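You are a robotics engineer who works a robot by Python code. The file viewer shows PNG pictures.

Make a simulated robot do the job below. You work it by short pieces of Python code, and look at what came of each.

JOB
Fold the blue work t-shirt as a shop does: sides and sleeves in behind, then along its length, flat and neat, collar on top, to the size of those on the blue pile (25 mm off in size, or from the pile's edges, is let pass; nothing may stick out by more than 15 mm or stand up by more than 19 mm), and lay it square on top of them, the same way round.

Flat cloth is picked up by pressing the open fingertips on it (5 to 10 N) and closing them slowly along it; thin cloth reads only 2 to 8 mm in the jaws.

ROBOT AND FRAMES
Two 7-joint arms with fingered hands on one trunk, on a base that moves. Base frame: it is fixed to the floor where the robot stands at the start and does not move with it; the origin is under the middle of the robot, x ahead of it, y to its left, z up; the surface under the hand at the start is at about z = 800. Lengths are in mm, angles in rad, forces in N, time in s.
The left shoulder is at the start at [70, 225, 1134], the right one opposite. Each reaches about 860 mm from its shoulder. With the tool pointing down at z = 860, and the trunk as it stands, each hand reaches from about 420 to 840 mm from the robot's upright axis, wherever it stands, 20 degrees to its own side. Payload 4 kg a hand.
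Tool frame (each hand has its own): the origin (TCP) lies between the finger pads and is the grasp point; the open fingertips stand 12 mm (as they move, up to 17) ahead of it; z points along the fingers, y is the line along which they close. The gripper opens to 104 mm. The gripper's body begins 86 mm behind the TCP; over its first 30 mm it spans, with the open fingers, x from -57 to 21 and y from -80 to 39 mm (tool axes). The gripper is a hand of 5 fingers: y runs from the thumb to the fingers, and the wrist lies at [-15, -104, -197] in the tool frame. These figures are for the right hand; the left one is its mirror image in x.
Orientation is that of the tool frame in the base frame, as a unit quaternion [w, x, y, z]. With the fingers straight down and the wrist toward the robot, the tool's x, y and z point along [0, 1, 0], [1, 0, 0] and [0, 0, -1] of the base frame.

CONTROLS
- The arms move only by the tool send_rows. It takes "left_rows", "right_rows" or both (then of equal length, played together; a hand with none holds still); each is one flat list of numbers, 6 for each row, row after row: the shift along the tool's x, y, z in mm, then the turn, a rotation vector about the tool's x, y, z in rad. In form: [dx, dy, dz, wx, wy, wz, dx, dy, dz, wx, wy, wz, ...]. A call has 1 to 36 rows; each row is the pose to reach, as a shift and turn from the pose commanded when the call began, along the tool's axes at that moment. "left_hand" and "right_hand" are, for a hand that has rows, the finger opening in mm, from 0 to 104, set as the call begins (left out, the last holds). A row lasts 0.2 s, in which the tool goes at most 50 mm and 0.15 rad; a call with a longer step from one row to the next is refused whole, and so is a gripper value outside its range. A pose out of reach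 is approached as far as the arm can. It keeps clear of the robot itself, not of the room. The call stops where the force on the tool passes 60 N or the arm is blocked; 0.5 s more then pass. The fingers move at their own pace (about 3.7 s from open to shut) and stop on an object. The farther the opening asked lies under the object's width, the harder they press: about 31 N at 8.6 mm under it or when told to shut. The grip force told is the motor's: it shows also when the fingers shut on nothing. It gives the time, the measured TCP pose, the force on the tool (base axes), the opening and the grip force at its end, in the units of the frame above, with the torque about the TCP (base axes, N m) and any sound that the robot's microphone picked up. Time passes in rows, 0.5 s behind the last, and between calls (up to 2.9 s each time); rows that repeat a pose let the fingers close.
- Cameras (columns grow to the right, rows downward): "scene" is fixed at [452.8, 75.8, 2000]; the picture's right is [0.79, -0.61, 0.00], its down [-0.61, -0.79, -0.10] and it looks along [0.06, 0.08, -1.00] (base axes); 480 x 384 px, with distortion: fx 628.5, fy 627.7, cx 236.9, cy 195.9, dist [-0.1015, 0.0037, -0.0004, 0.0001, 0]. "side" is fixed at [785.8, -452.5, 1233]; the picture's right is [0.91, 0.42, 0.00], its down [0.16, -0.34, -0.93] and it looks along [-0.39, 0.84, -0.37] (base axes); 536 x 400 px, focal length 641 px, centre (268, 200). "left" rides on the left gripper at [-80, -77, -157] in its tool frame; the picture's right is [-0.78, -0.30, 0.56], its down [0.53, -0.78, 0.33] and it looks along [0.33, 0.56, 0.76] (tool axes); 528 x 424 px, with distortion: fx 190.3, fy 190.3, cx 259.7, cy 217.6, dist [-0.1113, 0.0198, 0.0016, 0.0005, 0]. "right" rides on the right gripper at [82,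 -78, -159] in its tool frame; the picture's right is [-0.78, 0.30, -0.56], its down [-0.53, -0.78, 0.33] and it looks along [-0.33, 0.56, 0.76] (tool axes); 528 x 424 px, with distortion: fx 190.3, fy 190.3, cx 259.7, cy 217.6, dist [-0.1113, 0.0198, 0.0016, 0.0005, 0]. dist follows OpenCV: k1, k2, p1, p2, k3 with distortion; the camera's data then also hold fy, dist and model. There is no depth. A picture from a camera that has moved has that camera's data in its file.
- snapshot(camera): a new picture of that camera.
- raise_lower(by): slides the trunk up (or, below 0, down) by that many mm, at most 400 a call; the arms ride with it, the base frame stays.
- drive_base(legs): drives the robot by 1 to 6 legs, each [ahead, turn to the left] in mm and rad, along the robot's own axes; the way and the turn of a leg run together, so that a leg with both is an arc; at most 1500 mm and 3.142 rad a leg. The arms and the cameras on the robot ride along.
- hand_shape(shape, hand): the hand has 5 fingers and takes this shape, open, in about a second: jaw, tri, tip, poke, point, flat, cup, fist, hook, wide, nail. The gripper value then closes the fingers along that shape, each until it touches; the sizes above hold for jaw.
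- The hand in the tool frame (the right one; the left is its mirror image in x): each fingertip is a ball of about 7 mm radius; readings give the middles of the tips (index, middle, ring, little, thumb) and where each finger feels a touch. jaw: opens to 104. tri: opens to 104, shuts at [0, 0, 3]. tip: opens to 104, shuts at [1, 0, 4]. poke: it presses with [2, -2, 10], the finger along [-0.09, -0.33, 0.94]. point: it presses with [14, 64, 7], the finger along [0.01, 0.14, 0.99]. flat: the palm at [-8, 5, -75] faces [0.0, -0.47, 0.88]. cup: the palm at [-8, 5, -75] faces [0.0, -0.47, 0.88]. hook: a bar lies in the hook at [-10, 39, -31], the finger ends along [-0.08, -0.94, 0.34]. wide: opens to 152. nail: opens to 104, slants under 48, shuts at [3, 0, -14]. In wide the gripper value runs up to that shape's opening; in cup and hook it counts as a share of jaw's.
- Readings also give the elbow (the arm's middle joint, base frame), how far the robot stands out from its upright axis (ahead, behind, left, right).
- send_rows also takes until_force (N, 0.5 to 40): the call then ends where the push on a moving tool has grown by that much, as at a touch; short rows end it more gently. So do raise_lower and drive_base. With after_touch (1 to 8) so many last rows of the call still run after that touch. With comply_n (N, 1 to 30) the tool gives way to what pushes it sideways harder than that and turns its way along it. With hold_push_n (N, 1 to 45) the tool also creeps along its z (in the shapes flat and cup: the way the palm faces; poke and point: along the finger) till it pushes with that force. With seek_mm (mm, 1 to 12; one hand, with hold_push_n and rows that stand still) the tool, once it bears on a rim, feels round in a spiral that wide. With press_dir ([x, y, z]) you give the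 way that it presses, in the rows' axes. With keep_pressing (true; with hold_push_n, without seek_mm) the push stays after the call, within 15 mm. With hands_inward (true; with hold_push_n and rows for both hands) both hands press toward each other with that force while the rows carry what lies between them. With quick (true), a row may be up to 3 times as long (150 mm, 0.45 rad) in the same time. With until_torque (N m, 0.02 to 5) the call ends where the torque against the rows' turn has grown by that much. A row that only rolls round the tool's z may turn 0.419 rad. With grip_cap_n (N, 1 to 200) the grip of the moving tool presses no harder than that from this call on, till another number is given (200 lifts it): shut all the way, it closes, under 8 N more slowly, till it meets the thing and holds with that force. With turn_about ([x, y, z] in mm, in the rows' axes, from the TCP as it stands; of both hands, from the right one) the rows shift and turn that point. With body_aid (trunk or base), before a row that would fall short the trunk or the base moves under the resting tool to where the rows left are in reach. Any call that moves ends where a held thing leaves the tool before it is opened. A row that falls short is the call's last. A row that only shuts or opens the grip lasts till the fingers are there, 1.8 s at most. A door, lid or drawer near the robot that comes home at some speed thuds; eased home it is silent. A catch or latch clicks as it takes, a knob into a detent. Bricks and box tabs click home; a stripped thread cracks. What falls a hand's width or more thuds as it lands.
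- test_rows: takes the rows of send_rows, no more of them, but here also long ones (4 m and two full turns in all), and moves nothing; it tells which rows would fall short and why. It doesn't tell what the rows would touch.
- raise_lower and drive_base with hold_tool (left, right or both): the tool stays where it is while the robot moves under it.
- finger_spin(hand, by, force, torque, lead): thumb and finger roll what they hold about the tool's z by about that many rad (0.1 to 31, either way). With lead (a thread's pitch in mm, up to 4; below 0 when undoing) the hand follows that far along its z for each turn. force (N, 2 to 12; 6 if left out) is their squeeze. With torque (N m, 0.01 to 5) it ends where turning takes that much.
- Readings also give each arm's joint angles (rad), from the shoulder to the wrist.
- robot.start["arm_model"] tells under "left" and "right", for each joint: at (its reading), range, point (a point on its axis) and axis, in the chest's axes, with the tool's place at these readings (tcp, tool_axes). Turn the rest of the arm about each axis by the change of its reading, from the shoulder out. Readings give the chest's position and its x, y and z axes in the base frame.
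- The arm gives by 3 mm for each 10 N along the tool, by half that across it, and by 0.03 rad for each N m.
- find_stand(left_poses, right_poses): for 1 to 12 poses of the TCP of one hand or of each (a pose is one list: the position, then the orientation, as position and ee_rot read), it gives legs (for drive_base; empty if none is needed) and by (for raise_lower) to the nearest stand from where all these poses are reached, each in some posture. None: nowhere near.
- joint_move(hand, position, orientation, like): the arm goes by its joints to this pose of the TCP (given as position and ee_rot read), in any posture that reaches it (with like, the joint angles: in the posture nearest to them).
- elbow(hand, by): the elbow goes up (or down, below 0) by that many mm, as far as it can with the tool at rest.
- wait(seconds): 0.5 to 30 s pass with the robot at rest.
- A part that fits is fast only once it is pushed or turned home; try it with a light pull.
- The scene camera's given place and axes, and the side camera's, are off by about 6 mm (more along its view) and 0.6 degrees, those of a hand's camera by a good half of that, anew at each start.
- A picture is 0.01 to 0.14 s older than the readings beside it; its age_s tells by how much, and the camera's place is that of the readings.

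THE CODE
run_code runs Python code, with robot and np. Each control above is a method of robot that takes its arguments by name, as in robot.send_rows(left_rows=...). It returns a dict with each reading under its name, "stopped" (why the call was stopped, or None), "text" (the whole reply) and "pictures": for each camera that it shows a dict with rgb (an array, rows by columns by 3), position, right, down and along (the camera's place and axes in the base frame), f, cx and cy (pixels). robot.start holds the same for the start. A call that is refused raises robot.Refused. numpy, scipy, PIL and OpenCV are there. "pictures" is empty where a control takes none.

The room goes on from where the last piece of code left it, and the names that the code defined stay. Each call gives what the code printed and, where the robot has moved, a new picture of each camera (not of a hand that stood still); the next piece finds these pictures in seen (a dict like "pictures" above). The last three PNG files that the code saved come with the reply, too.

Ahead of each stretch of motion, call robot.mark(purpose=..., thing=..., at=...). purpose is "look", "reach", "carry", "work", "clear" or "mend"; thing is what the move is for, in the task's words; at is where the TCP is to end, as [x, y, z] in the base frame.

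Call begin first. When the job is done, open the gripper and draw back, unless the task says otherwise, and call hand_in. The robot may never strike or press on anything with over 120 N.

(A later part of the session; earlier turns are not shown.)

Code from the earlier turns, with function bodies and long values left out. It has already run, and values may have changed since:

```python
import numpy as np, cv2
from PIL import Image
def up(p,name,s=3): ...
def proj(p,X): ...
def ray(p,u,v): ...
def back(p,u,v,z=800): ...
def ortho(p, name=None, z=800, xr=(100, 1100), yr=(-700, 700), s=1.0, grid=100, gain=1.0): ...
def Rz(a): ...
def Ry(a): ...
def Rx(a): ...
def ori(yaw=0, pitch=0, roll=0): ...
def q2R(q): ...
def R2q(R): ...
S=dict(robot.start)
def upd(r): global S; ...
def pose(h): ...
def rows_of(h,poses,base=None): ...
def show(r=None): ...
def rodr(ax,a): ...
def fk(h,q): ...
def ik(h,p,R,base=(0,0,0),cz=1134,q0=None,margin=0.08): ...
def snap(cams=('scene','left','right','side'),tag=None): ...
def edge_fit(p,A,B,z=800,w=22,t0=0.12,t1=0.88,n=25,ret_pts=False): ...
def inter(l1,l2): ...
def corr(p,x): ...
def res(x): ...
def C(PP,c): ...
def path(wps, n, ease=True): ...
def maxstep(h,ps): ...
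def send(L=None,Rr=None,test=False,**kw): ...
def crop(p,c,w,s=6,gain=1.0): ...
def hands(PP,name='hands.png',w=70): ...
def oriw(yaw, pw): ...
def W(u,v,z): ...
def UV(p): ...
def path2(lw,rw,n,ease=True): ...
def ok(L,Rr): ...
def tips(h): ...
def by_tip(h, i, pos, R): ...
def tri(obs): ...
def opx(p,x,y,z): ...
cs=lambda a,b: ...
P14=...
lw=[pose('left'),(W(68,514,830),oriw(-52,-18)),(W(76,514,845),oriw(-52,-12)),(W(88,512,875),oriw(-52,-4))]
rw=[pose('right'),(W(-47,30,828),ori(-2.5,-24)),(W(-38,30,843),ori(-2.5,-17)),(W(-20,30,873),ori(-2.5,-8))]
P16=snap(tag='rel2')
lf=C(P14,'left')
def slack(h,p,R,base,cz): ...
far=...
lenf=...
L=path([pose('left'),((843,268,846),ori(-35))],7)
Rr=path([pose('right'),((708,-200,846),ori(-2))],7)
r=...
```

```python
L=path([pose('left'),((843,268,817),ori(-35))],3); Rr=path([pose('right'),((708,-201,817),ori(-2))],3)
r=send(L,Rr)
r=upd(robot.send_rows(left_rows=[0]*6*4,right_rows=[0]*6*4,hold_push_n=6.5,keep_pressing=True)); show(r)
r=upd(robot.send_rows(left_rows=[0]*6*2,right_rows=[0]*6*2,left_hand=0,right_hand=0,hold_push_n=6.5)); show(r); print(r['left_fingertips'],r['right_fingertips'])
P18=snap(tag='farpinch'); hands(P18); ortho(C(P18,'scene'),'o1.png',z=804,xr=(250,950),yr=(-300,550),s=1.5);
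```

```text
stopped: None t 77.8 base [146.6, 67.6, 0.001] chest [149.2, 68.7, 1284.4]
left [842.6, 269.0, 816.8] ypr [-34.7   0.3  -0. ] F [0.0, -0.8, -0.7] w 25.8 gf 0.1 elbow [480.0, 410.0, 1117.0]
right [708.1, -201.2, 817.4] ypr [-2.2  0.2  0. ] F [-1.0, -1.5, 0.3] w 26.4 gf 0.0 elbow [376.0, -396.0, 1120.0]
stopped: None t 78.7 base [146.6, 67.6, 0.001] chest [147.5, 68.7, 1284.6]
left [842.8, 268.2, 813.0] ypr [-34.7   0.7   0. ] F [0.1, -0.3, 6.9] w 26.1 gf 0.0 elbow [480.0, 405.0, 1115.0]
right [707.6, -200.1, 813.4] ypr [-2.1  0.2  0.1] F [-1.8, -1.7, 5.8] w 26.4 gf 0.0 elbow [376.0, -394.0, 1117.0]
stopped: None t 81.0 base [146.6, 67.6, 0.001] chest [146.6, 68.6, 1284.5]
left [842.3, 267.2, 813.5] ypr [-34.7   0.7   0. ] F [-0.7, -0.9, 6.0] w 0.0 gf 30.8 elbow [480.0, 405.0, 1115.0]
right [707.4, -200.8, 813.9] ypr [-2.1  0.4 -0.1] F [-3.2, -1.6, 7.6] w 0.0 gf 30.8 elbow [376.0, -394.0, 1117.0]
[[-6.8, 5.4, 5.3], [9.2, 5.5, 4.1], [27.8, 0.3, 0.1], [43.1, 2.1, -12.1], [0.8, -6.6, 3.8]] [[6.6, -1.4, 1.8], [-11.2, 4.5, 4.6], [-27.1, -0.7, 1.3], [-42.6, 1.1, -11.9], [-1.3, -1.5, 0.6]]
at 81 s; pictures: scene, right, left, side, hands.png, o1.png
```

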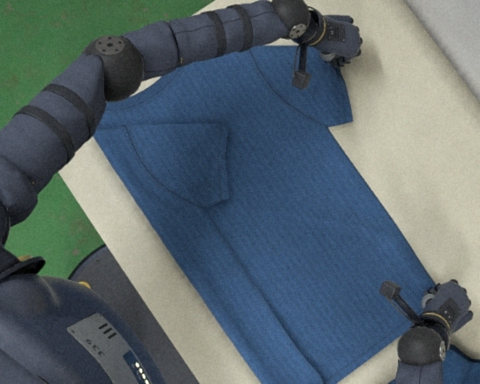

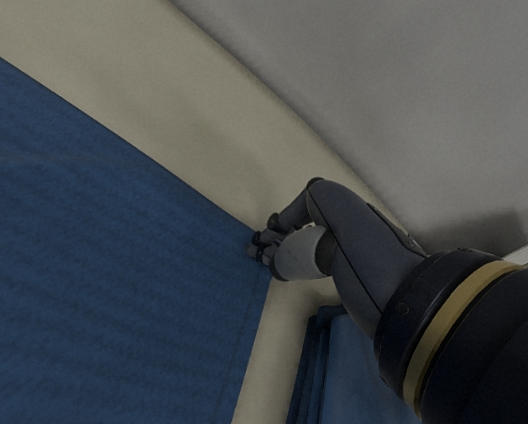

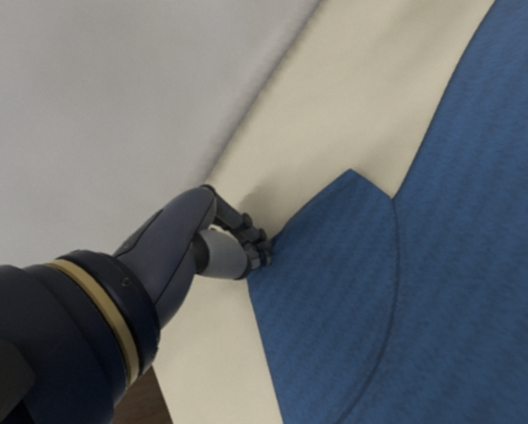

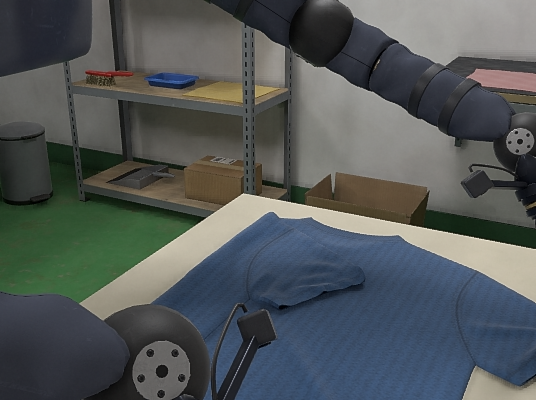

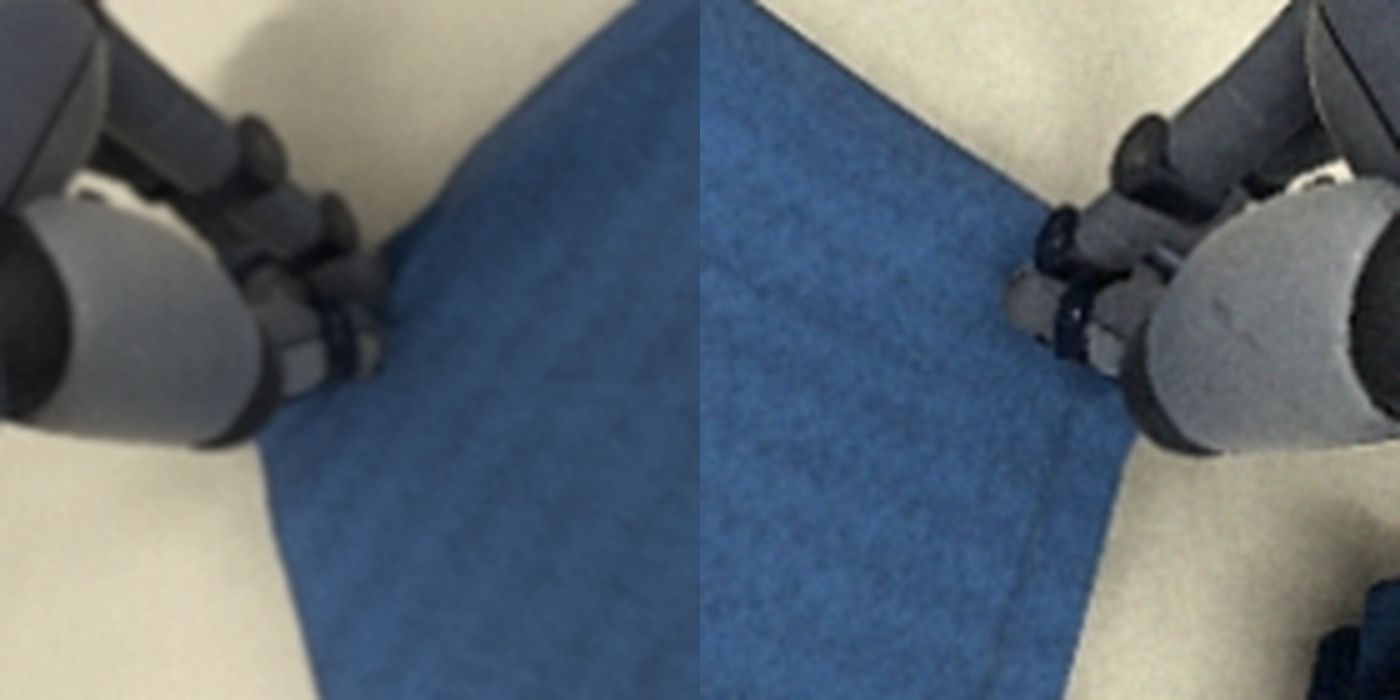

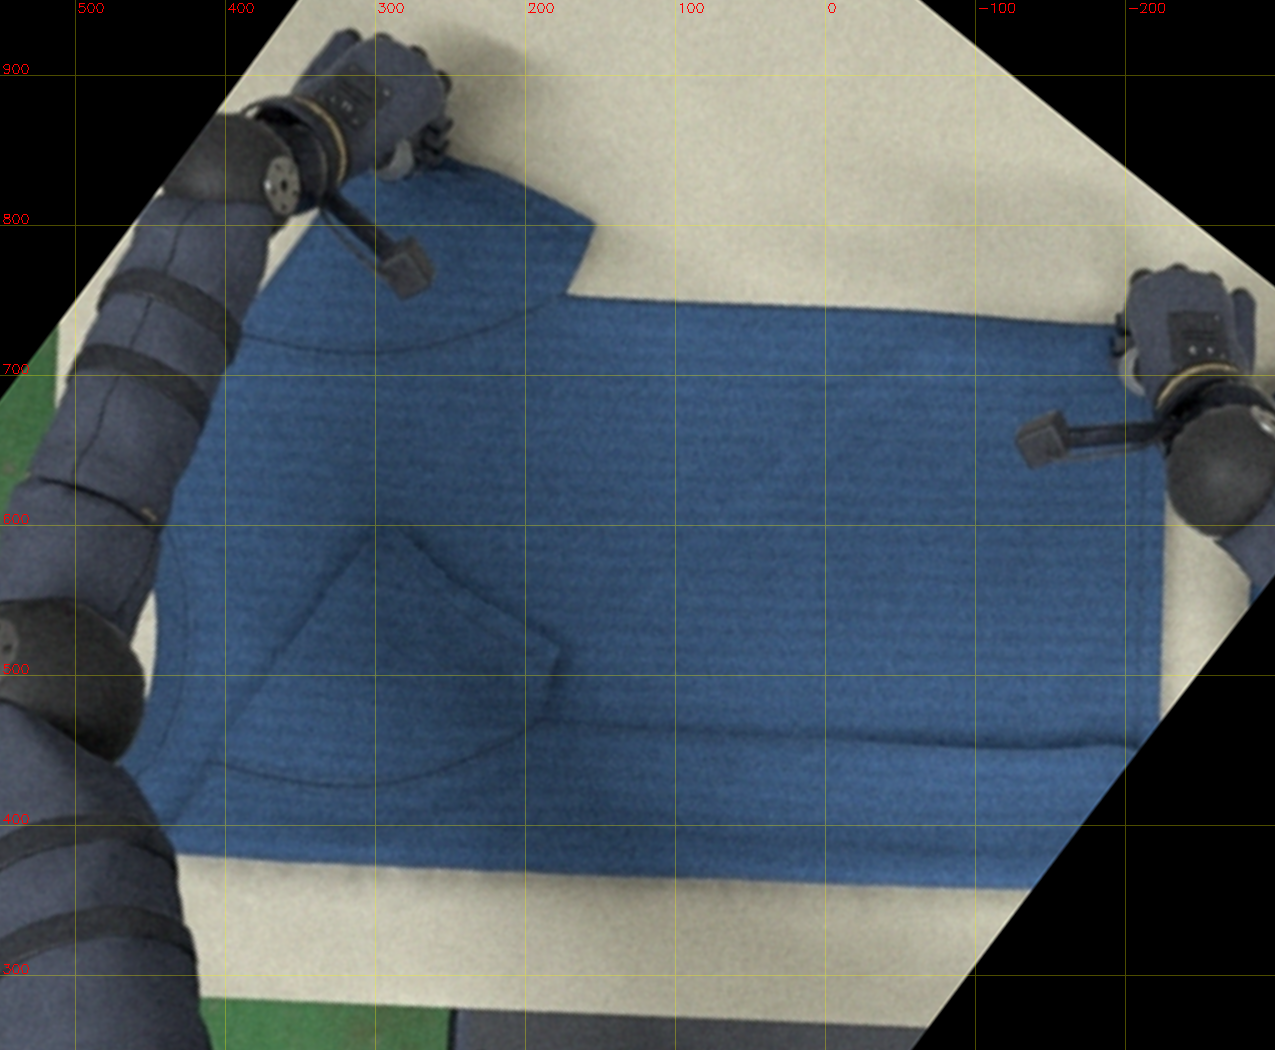

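```python
robot.mark(purpose='work',thing='far side and sleeve of the blue work t-shirt: fold in',at=[445,297,830])
L=path([pose('left'),((838,268,840),ori(-33))],4); Rr=path([pose('right'),((704,-200,836),ori(-2))],4)
r=send(L,Rr)
P19=snap(tag='farlift'); hands(P19)
```

```text
stopped: None t 82.3 base [146.6, 67.6, 0.001] chest [149.3, 68.8, 1284.4]
left [837.8, 270.0, 834.7] ypr [-33.   -0.3   0.2] F [-0.4, -0.5, -2.1] w 0.0 gf 30.7 elbow [476.0, 427.0, 1125.0]
right [704.6, -200.2, 831.9] ypr [-1.6 -0.4  0.1] F [-2.0, 0.5, 1.0] w 0.0 gf 31.1 elbow [374.0, -401.9, 1126.0]
at 82 s; pictures: scene, right, left, side, hands.png
```

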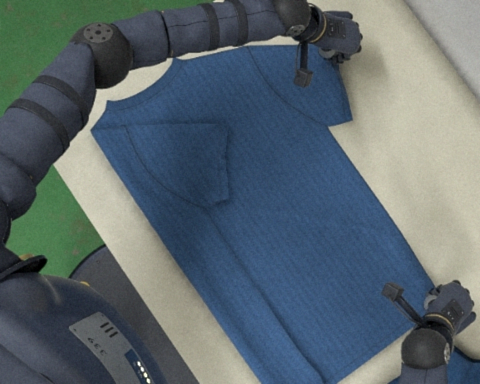

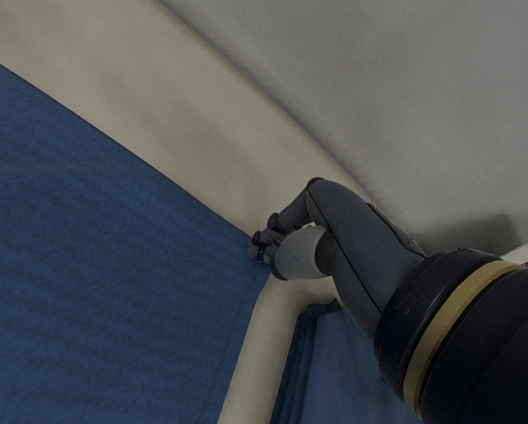

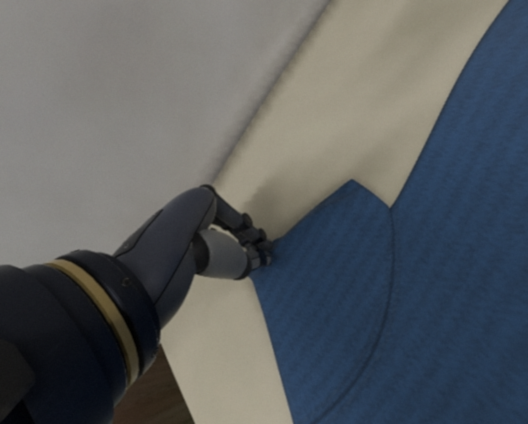

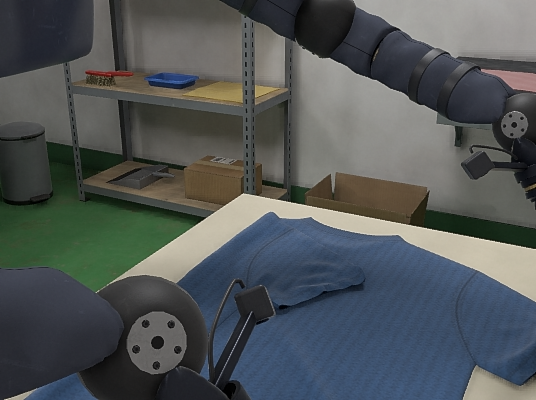

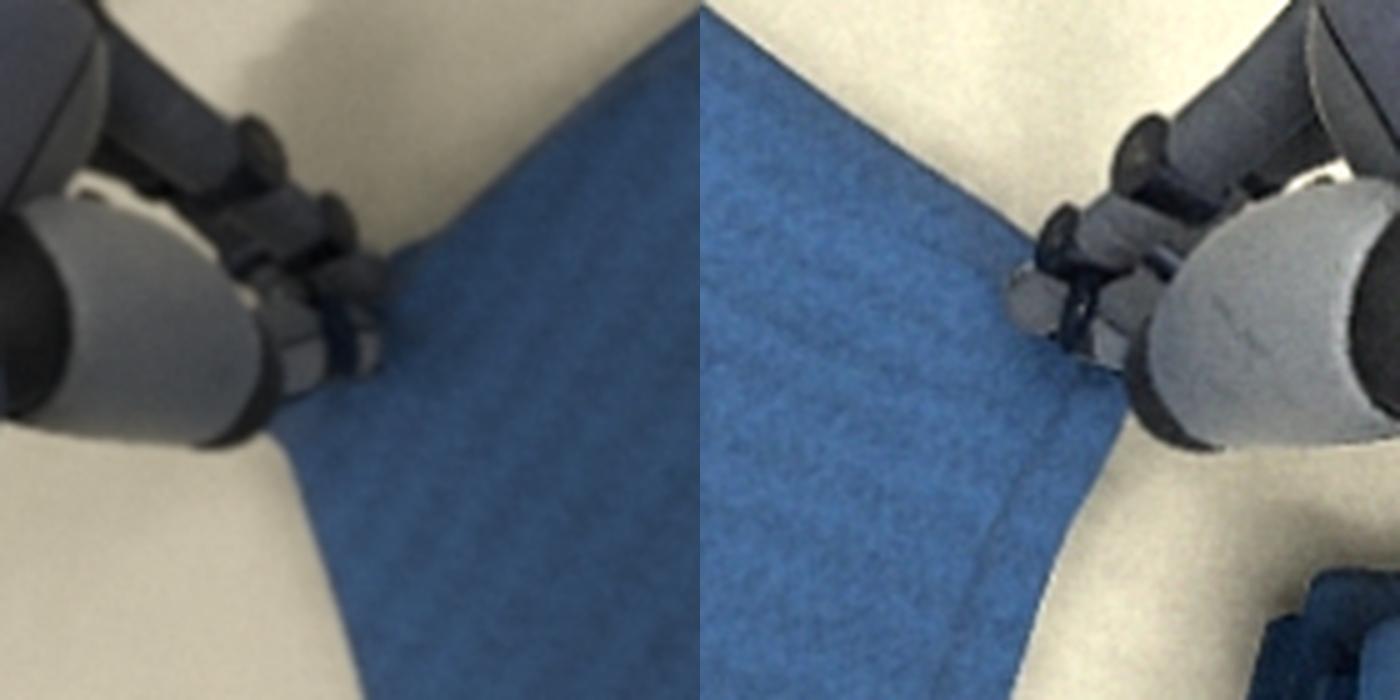

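```python
O=np.array([490,-222.]); th=np.radians(2.3); uh=np.array([np.cos(th),-np.sin(th)]); vh=np.array([np.sin(th),np.cos(th)])
print(UV(pose('left')[0]),UV(pose('right')[0]))
lw=[pose('left'),(W(282,505,910),oriw(-25,3)),(W(212,505,955),oriw(-14,7)),(W(140,505,968),oriw(-3,11)),(W(65,504,944),oriw(8,15)),(W(3,503,893),oriw(17,20)),(W(-34,503,838),oriw(23,25))]
rw=[pose('right'),(W(197,30,856),ori(-2,4)),(W(173,29,872),ori(-2,8)),(W(145,29,878),ori(-2,13)),(W(115,29,869),ori(-2,18)),(W(92,29,851),ori(-2,23)),(W(79,29,830),ori(-2,27))]
L,Rr=path2(lw,rw,20)
if ok(L,Rr):
    r=send(L,Rr)
    P20=snap(tag='farfold'); up(P20['side'],'side.png',2); ortho(C(P20,'right'),'a.png',z=810,xr=(400,700),yr=(-260,160),s=3,grid=50,gain=2.2); ortho(C(P20,'scene'),'o1.png',z=808,xr=(250,800),yr=(-300,550),s=1.6,grid=50);
```

```text
[327.8 505.6] [213.6  30.4]
['every row is in reach'] [(np.float64(29.8), 0.082), (np.float64(12.0), 0.035)]
stopped: None t 86.8 base [146.6, 67.6, 0.001] chest [149.0, 68.7, 1284.6]
left [476.2, 281.7, 839.7] ypr [ 25.2  22.5 -10.7] F [0.6, -0.2, 0.0] w 0.0 gf 31.2 elbow [242.0, 545.0, 1071.0]
right [569.4, -195.5, 830.3] ypr [-1.9 26.8 -0. ] F [-0.5, -3.0, -0.5] w 0.0 gf 31.3 elbow [257.0, -438.0, 1116.0]
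at 87 s; pictures: scene, right, left, side, side.png, a.png, o1.png
```

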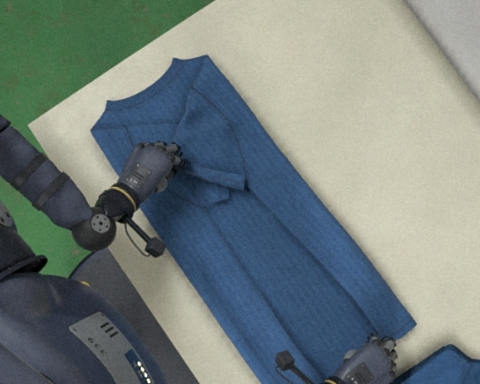

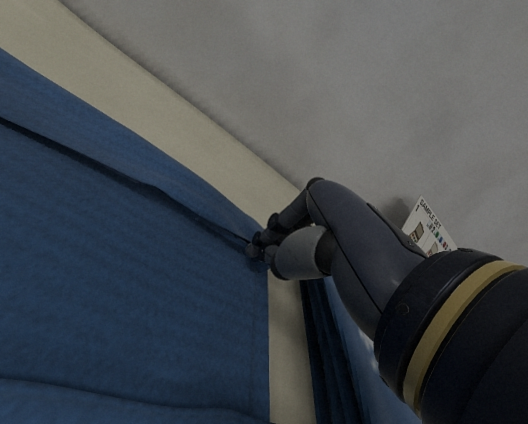

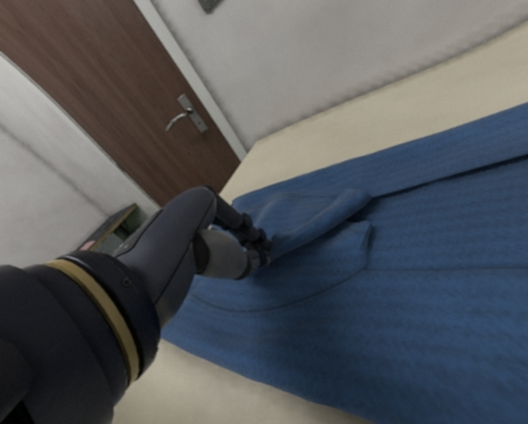

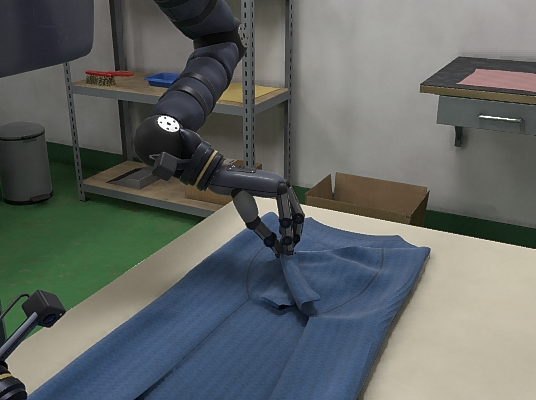

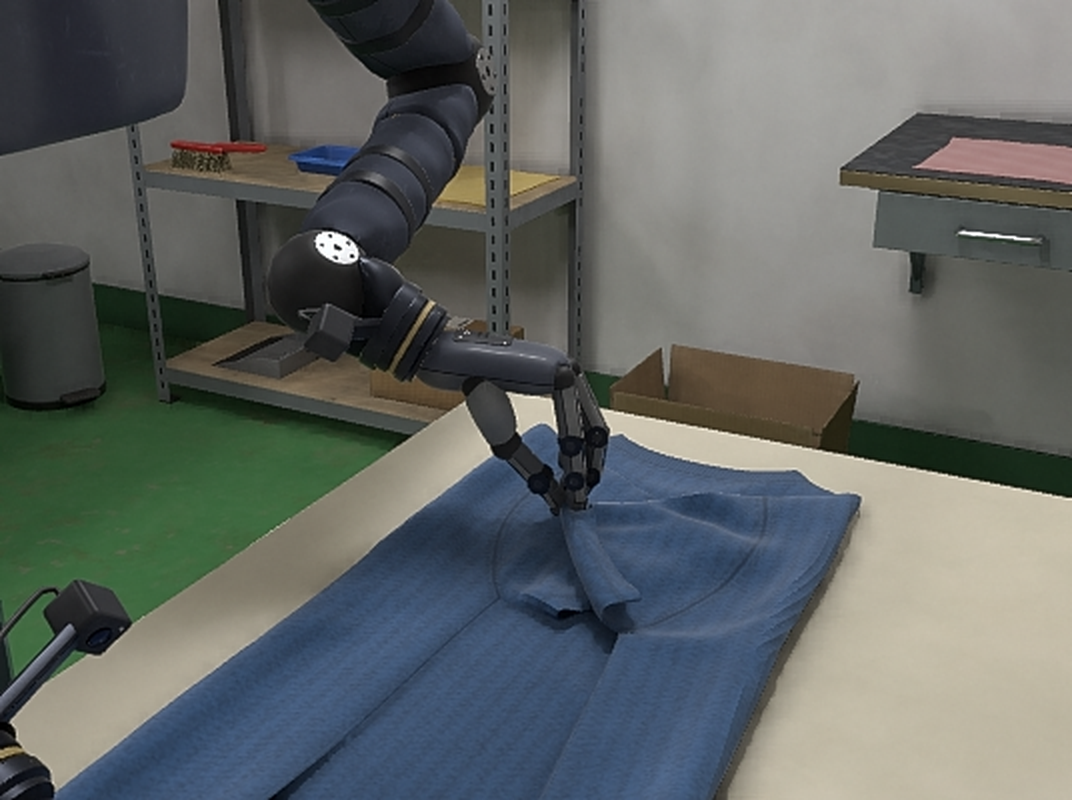

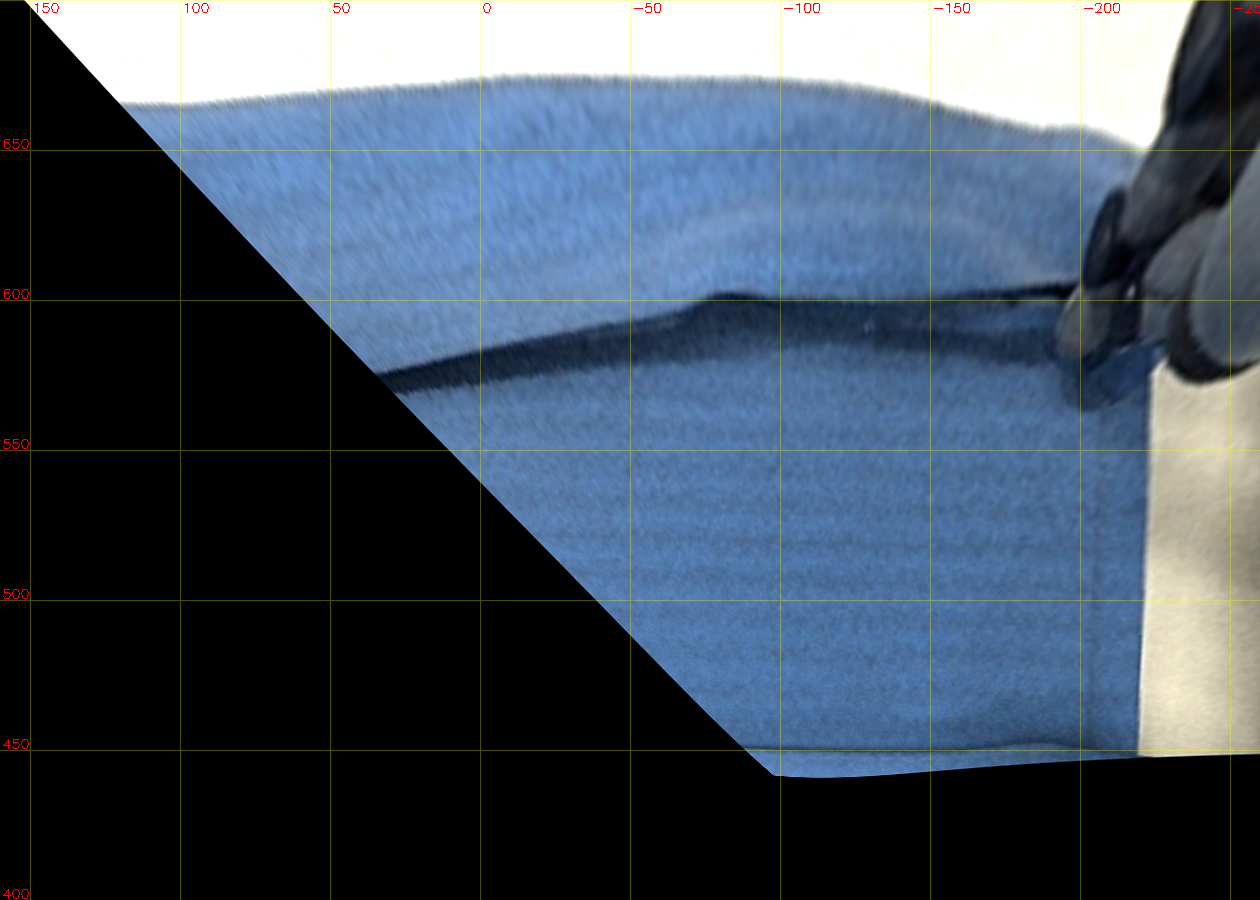

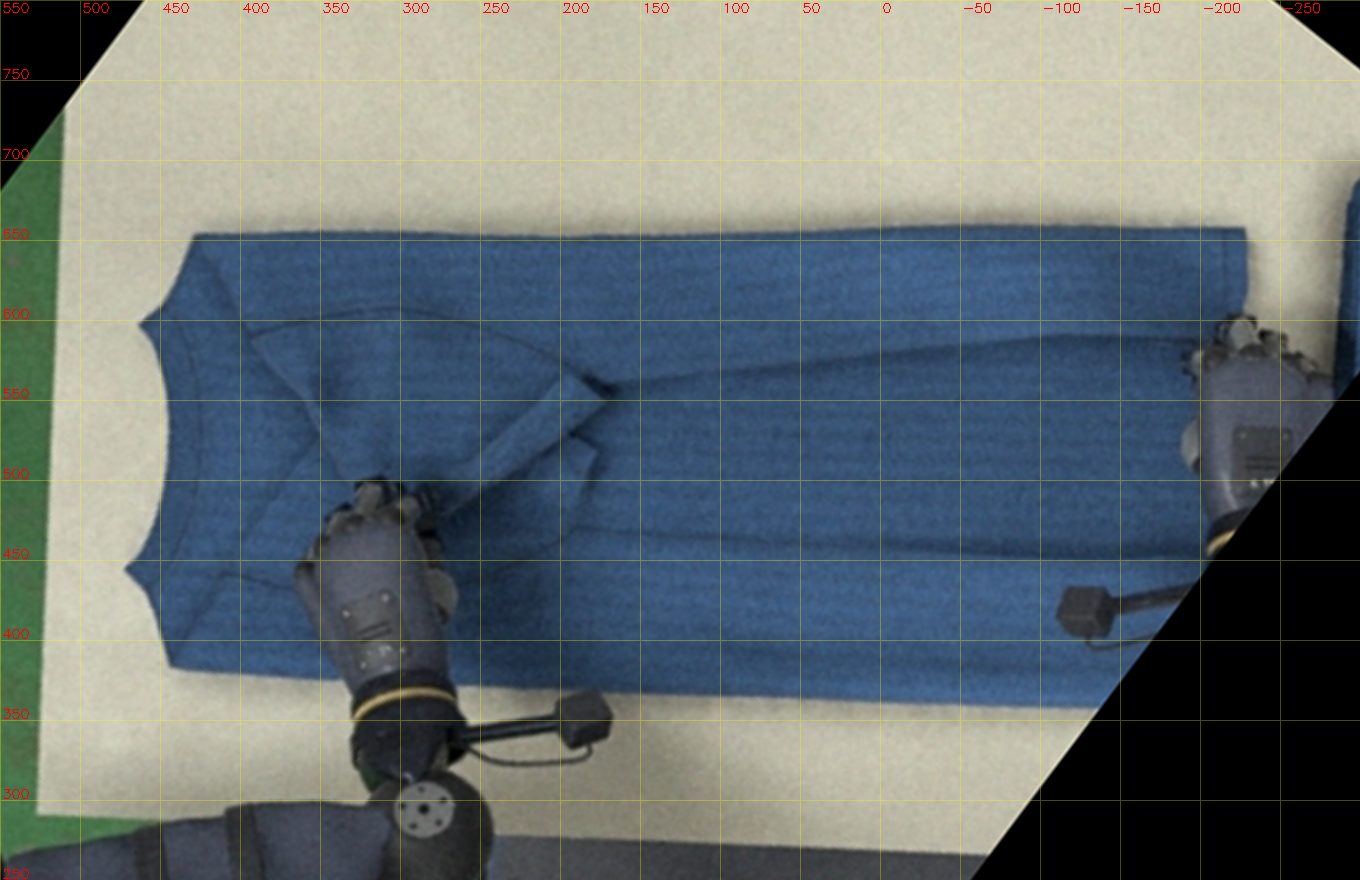

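```python
print(S['right_fingertips'],S['left_fingertips']); print(tips('right'))
Image.fromarray(crop(P20['right'],(245,255),45,12,2.6)).save('a.png')
Image.fromarray(crop(P20['left'],(305,235),85,6,1.5)).save('b.png')
Image.fromarray(crop(P20['scene'],(385,340),42,12,1.3)).save('c.png')
```

```text
[[6.0, -3.3, 1.9], [-12.3, 6.2, 6.3], [-27.1, -0.7, 1.3], [-42.6, 1.1, -11.9], [-4.1, 2.0, -0.4]] [[-6.6, 5.2, 4.6], [9.2, 5.5, 4.1], [27.8, 0.3, 0.1], [43.1, 2.1, -12.1], [0.8, -6.6, 3.8]]
[[ 567.5 -189.4  827.1]
 [ 577.4 -208.1  827.5]
 [ 568.5 -222.6  828.8]
 [ 563.6 -237.9  841.4]
 [ 570.9 -199.7  831.6]]
at 87 s; pictures: a.png, b.png, c.png
```

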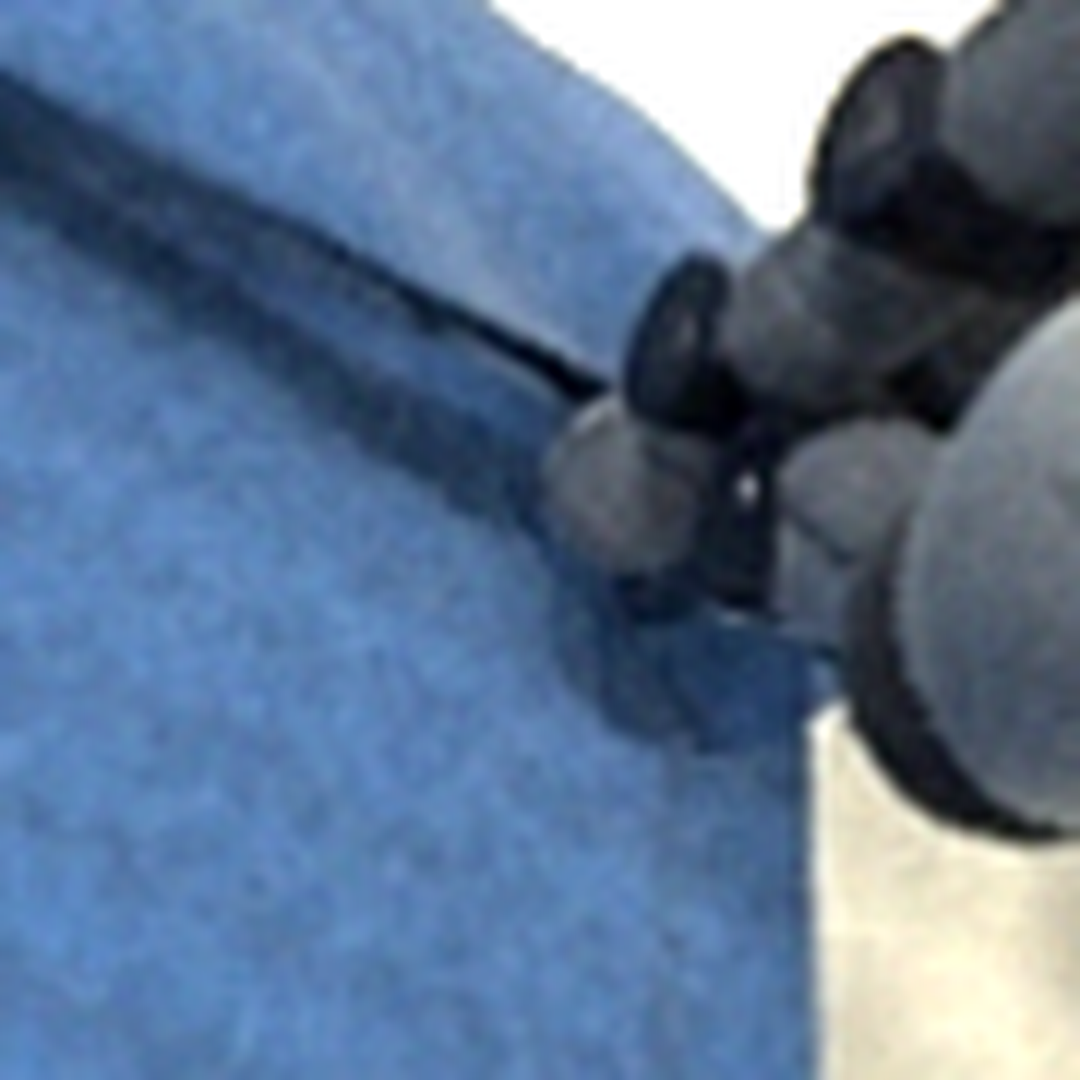

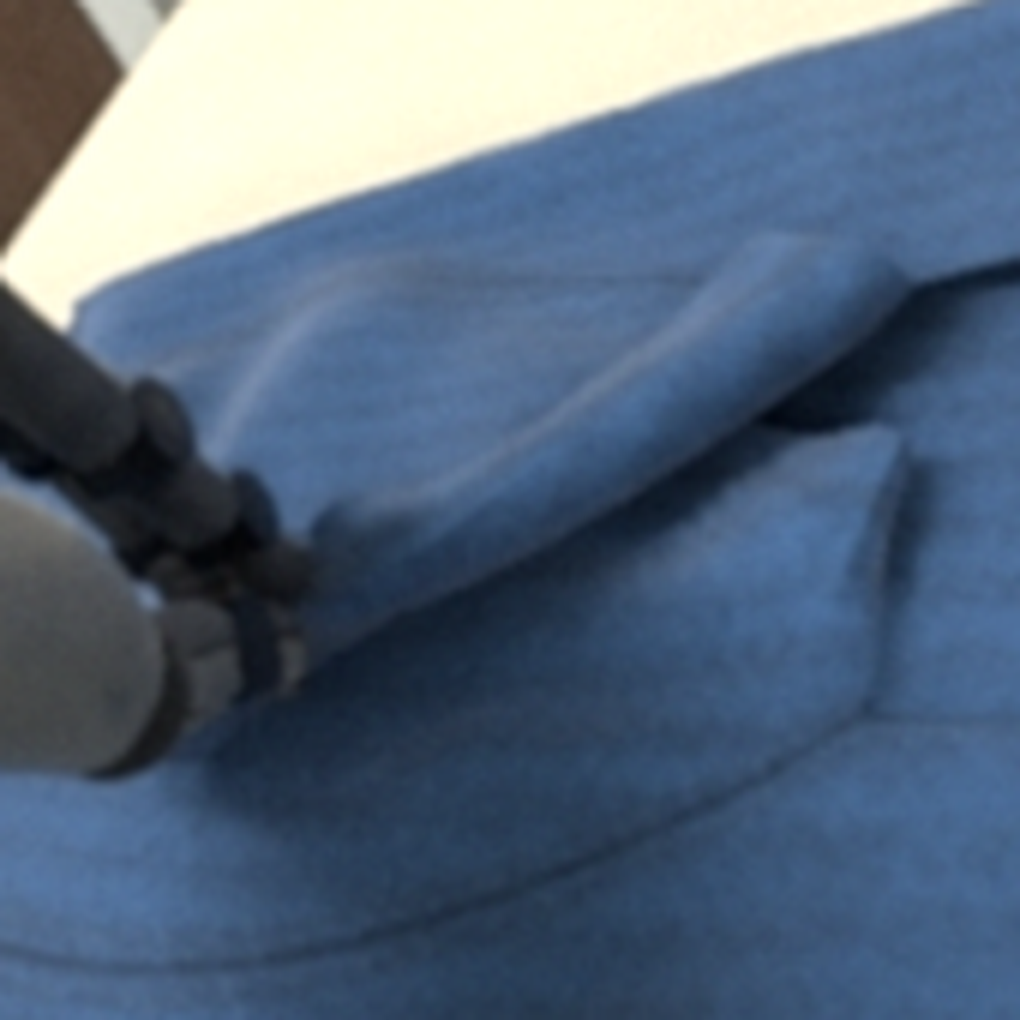

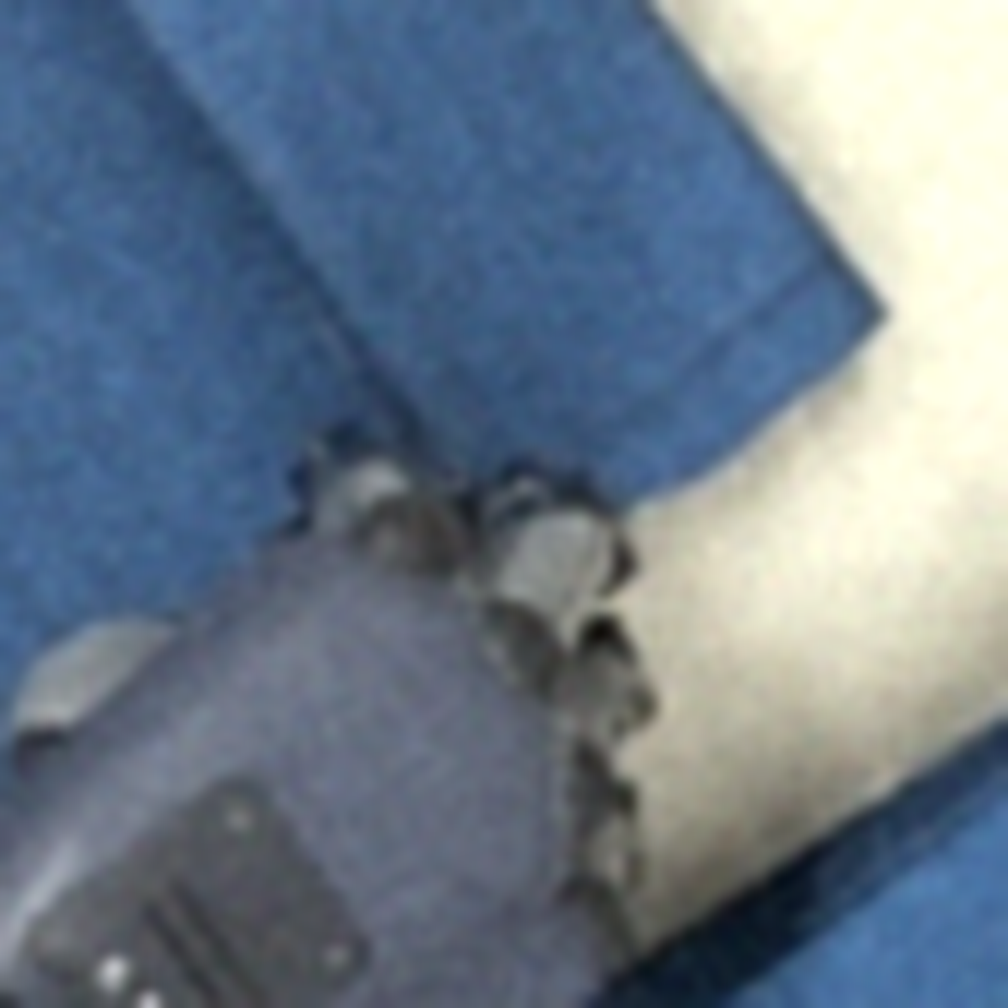

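```python
L=path([pose('left'),(W(-42,503,834),oriw(15,25))],7); Rr=path([pose('right'),(W(55,28,836),ori(-2,27)),(W(31,27,830),ori(-2,27))],7)
r=send(L,Rr)
P21=snap(tag='farfold2'); up(P21['side'],'side.png',2); hands(P21); ortho(C(P21,'scene'),'o1.png',z=808,xr=(250,800),yr=(-300,550),s=1.6,grid=50);
```

```text
stopped: None t 89.0 base [146.6, 67.6, 0.001] chest [149.4, 68.7, 1284.4]
left [468.5, 282.9, 833.8] ypr [16.5 24.2 -6.6] F [0.8, -0.3, 1.4] w 0.0 gf 31.5 elbow [244.0, 554.0, 1083.0]
right [522.4, -196.7, 829.5] ypr [-1.9 26.8 -0.1] F [-0.5, -1.0, -1.0] w 0.0 gf 31.3 elbow [237.0, -446.0, 1126.0]
at 89 s; pictures: scene, right, left, side, side.png, hands.png, o1.png
```

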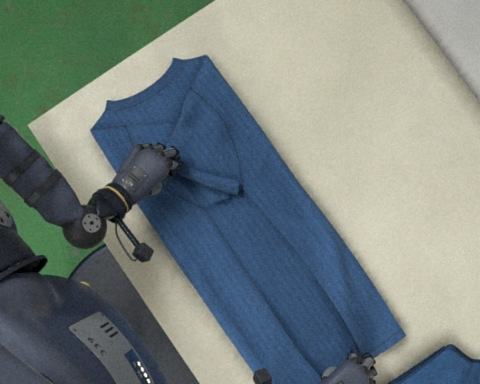

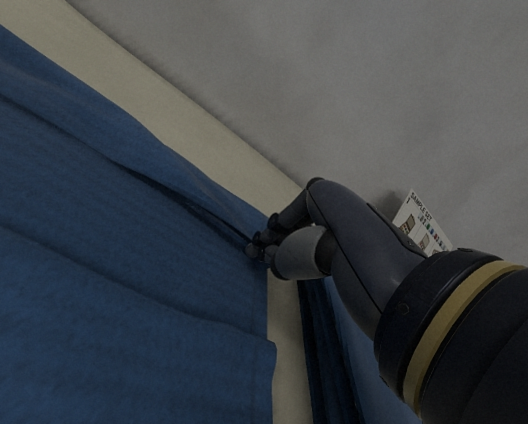

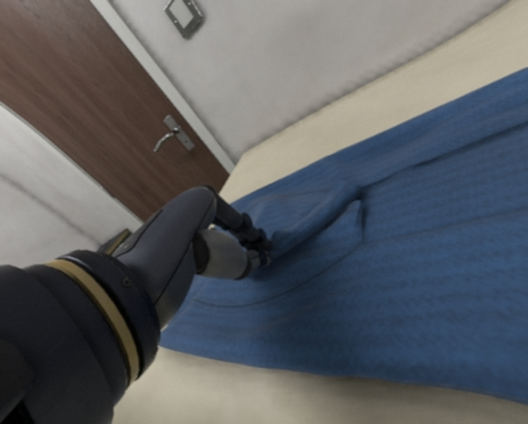

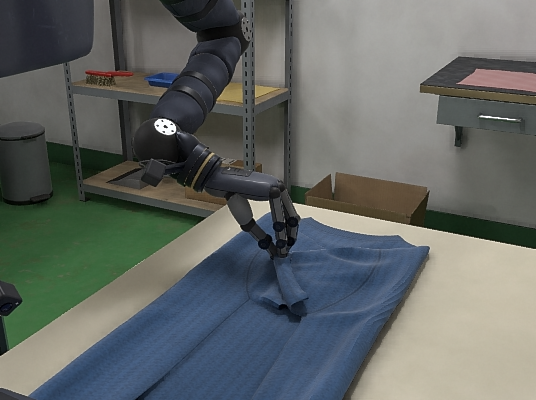

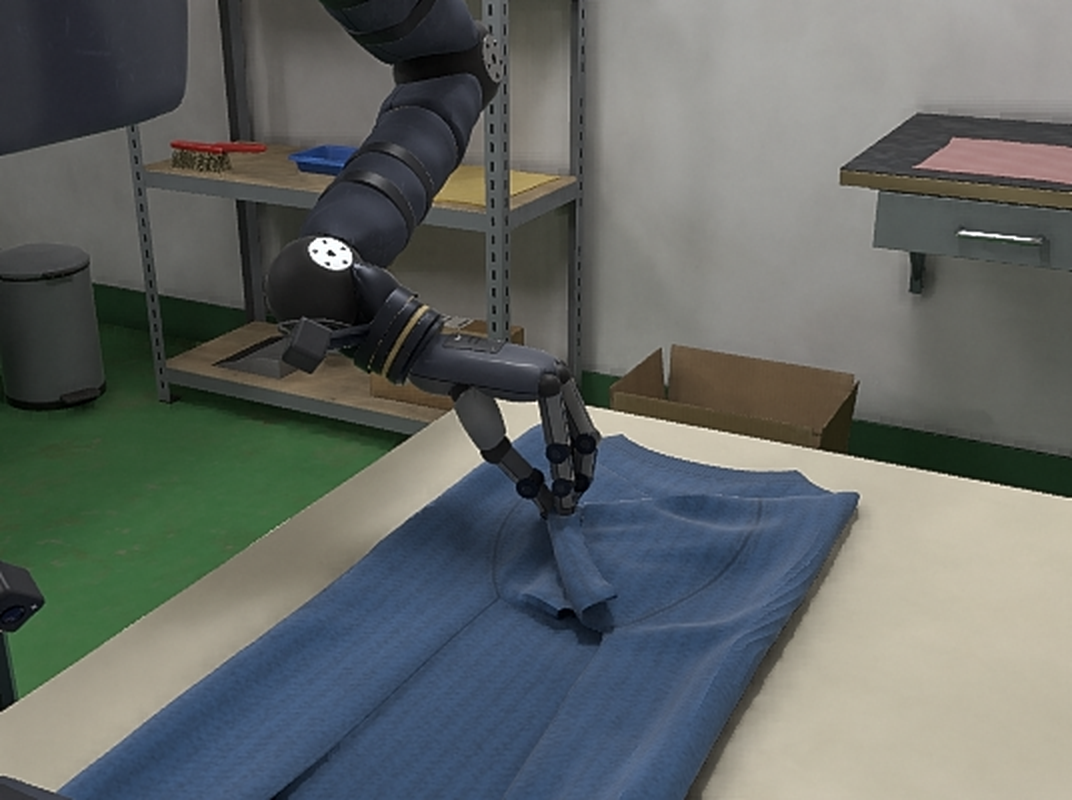

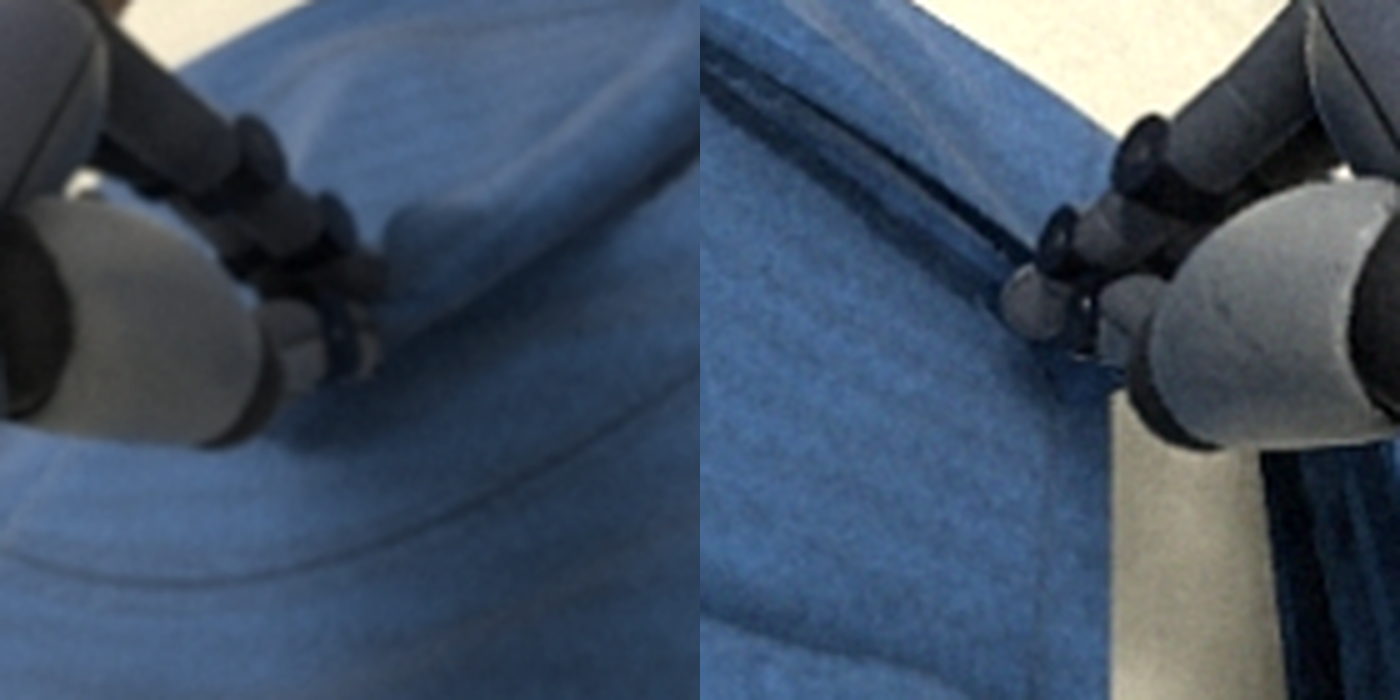

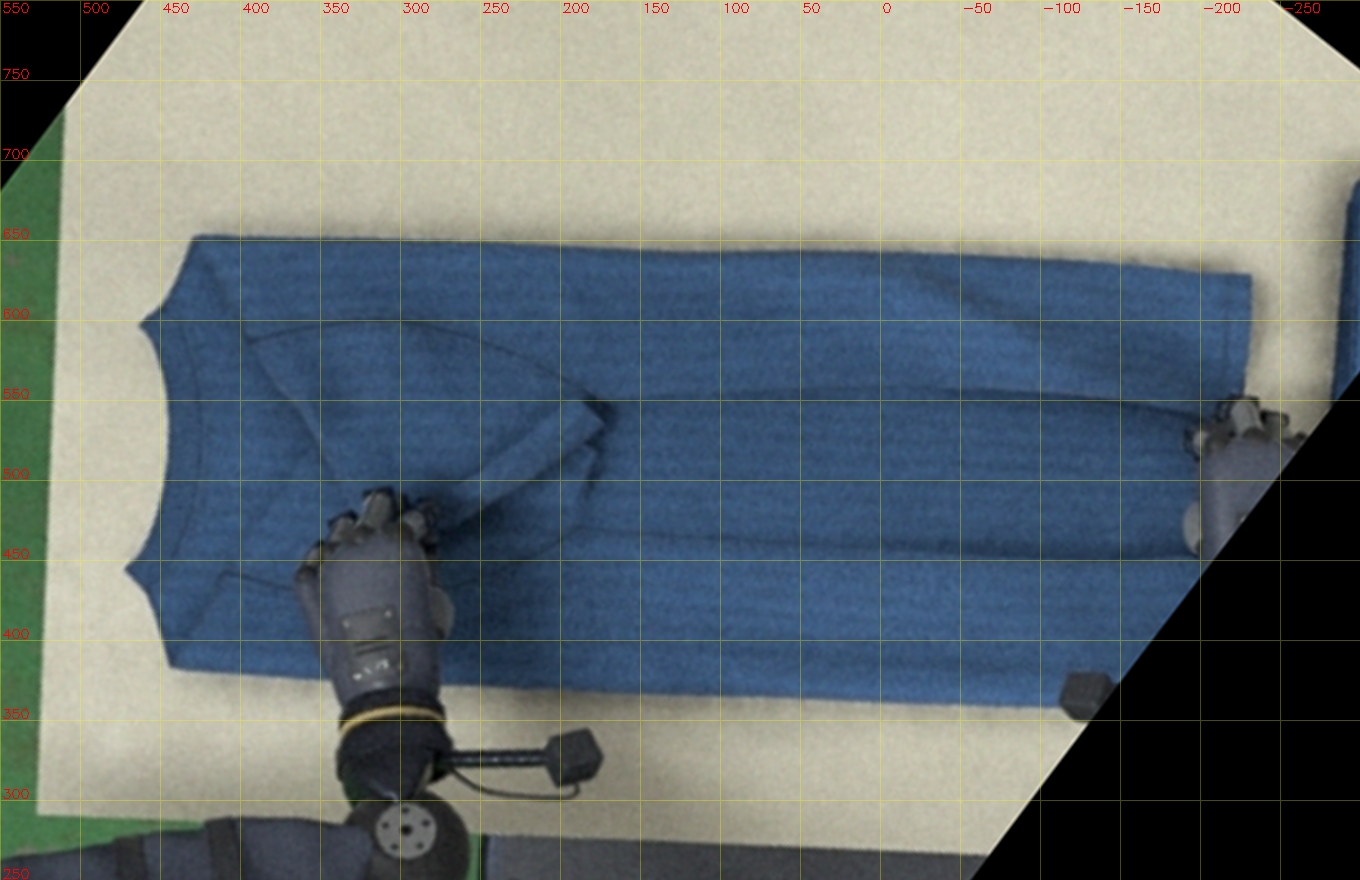

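```python
robot.mark(purpose='clear',thing='far side of the blue work t-shirt',at=[float(a) for a in W(-62,498,872)])
lw=[pose('left'),(W(-47,502,836),oriw(15,22)),(W(-56,500,848),oriw(12,15)),(W(-62,498,872),oriw(8,8))]
rw=[pose('right'),(W(29,27,833),ori(-2,24)),(W(24,27,846),ori(-2,17)),(W(15,27,872),ori(-2,8))]
L,Rr=path2(lw,rw,7)
L=[pose('left')]*2+L; Rr=[pose('right')]*2+Rr
r=send(L,Rr,left_hand=26,right_hand=26)
P22=snap(tag='rel3'); Image.fromarray(P22['side']['rgb']).crop((220,190,450,360)).resize((1380,1020),Image.LANCZOS).save('c.png'); ortho(C(P22,'left'),'a.png',z=815,xr=(380,660),yr=(120,440),s=3.5,grid=50,gain=1.6); ortho(C(P22,'scene'),'o1.png',z=808,xr=(250,800),yr=(-300,550),s=1.6,grid=50);
```

```text
stopped: None t 92.4 base [146.6, 67.6, 0.001] chest [149.5, 68.6, 1284.4]
left [448.3, 277.3, 872.6] ypr [ 8.   7.9 -1.2] F [-1.3, 0.7, 1.2] w 27.0 gf 0.0 elbow [260.0, 577.0, 1118.0]
right [506.4, -195.3, 872.0] ypr [-2.4  8.2  0.1] F [-0.5, -2.4, 0.7] w 24.9 gf 0.1 elbow [254.0, -465.0, 1172.0]
at 92 s; pictures: scene, right, left, side, c.png, a.png, o1.png
```

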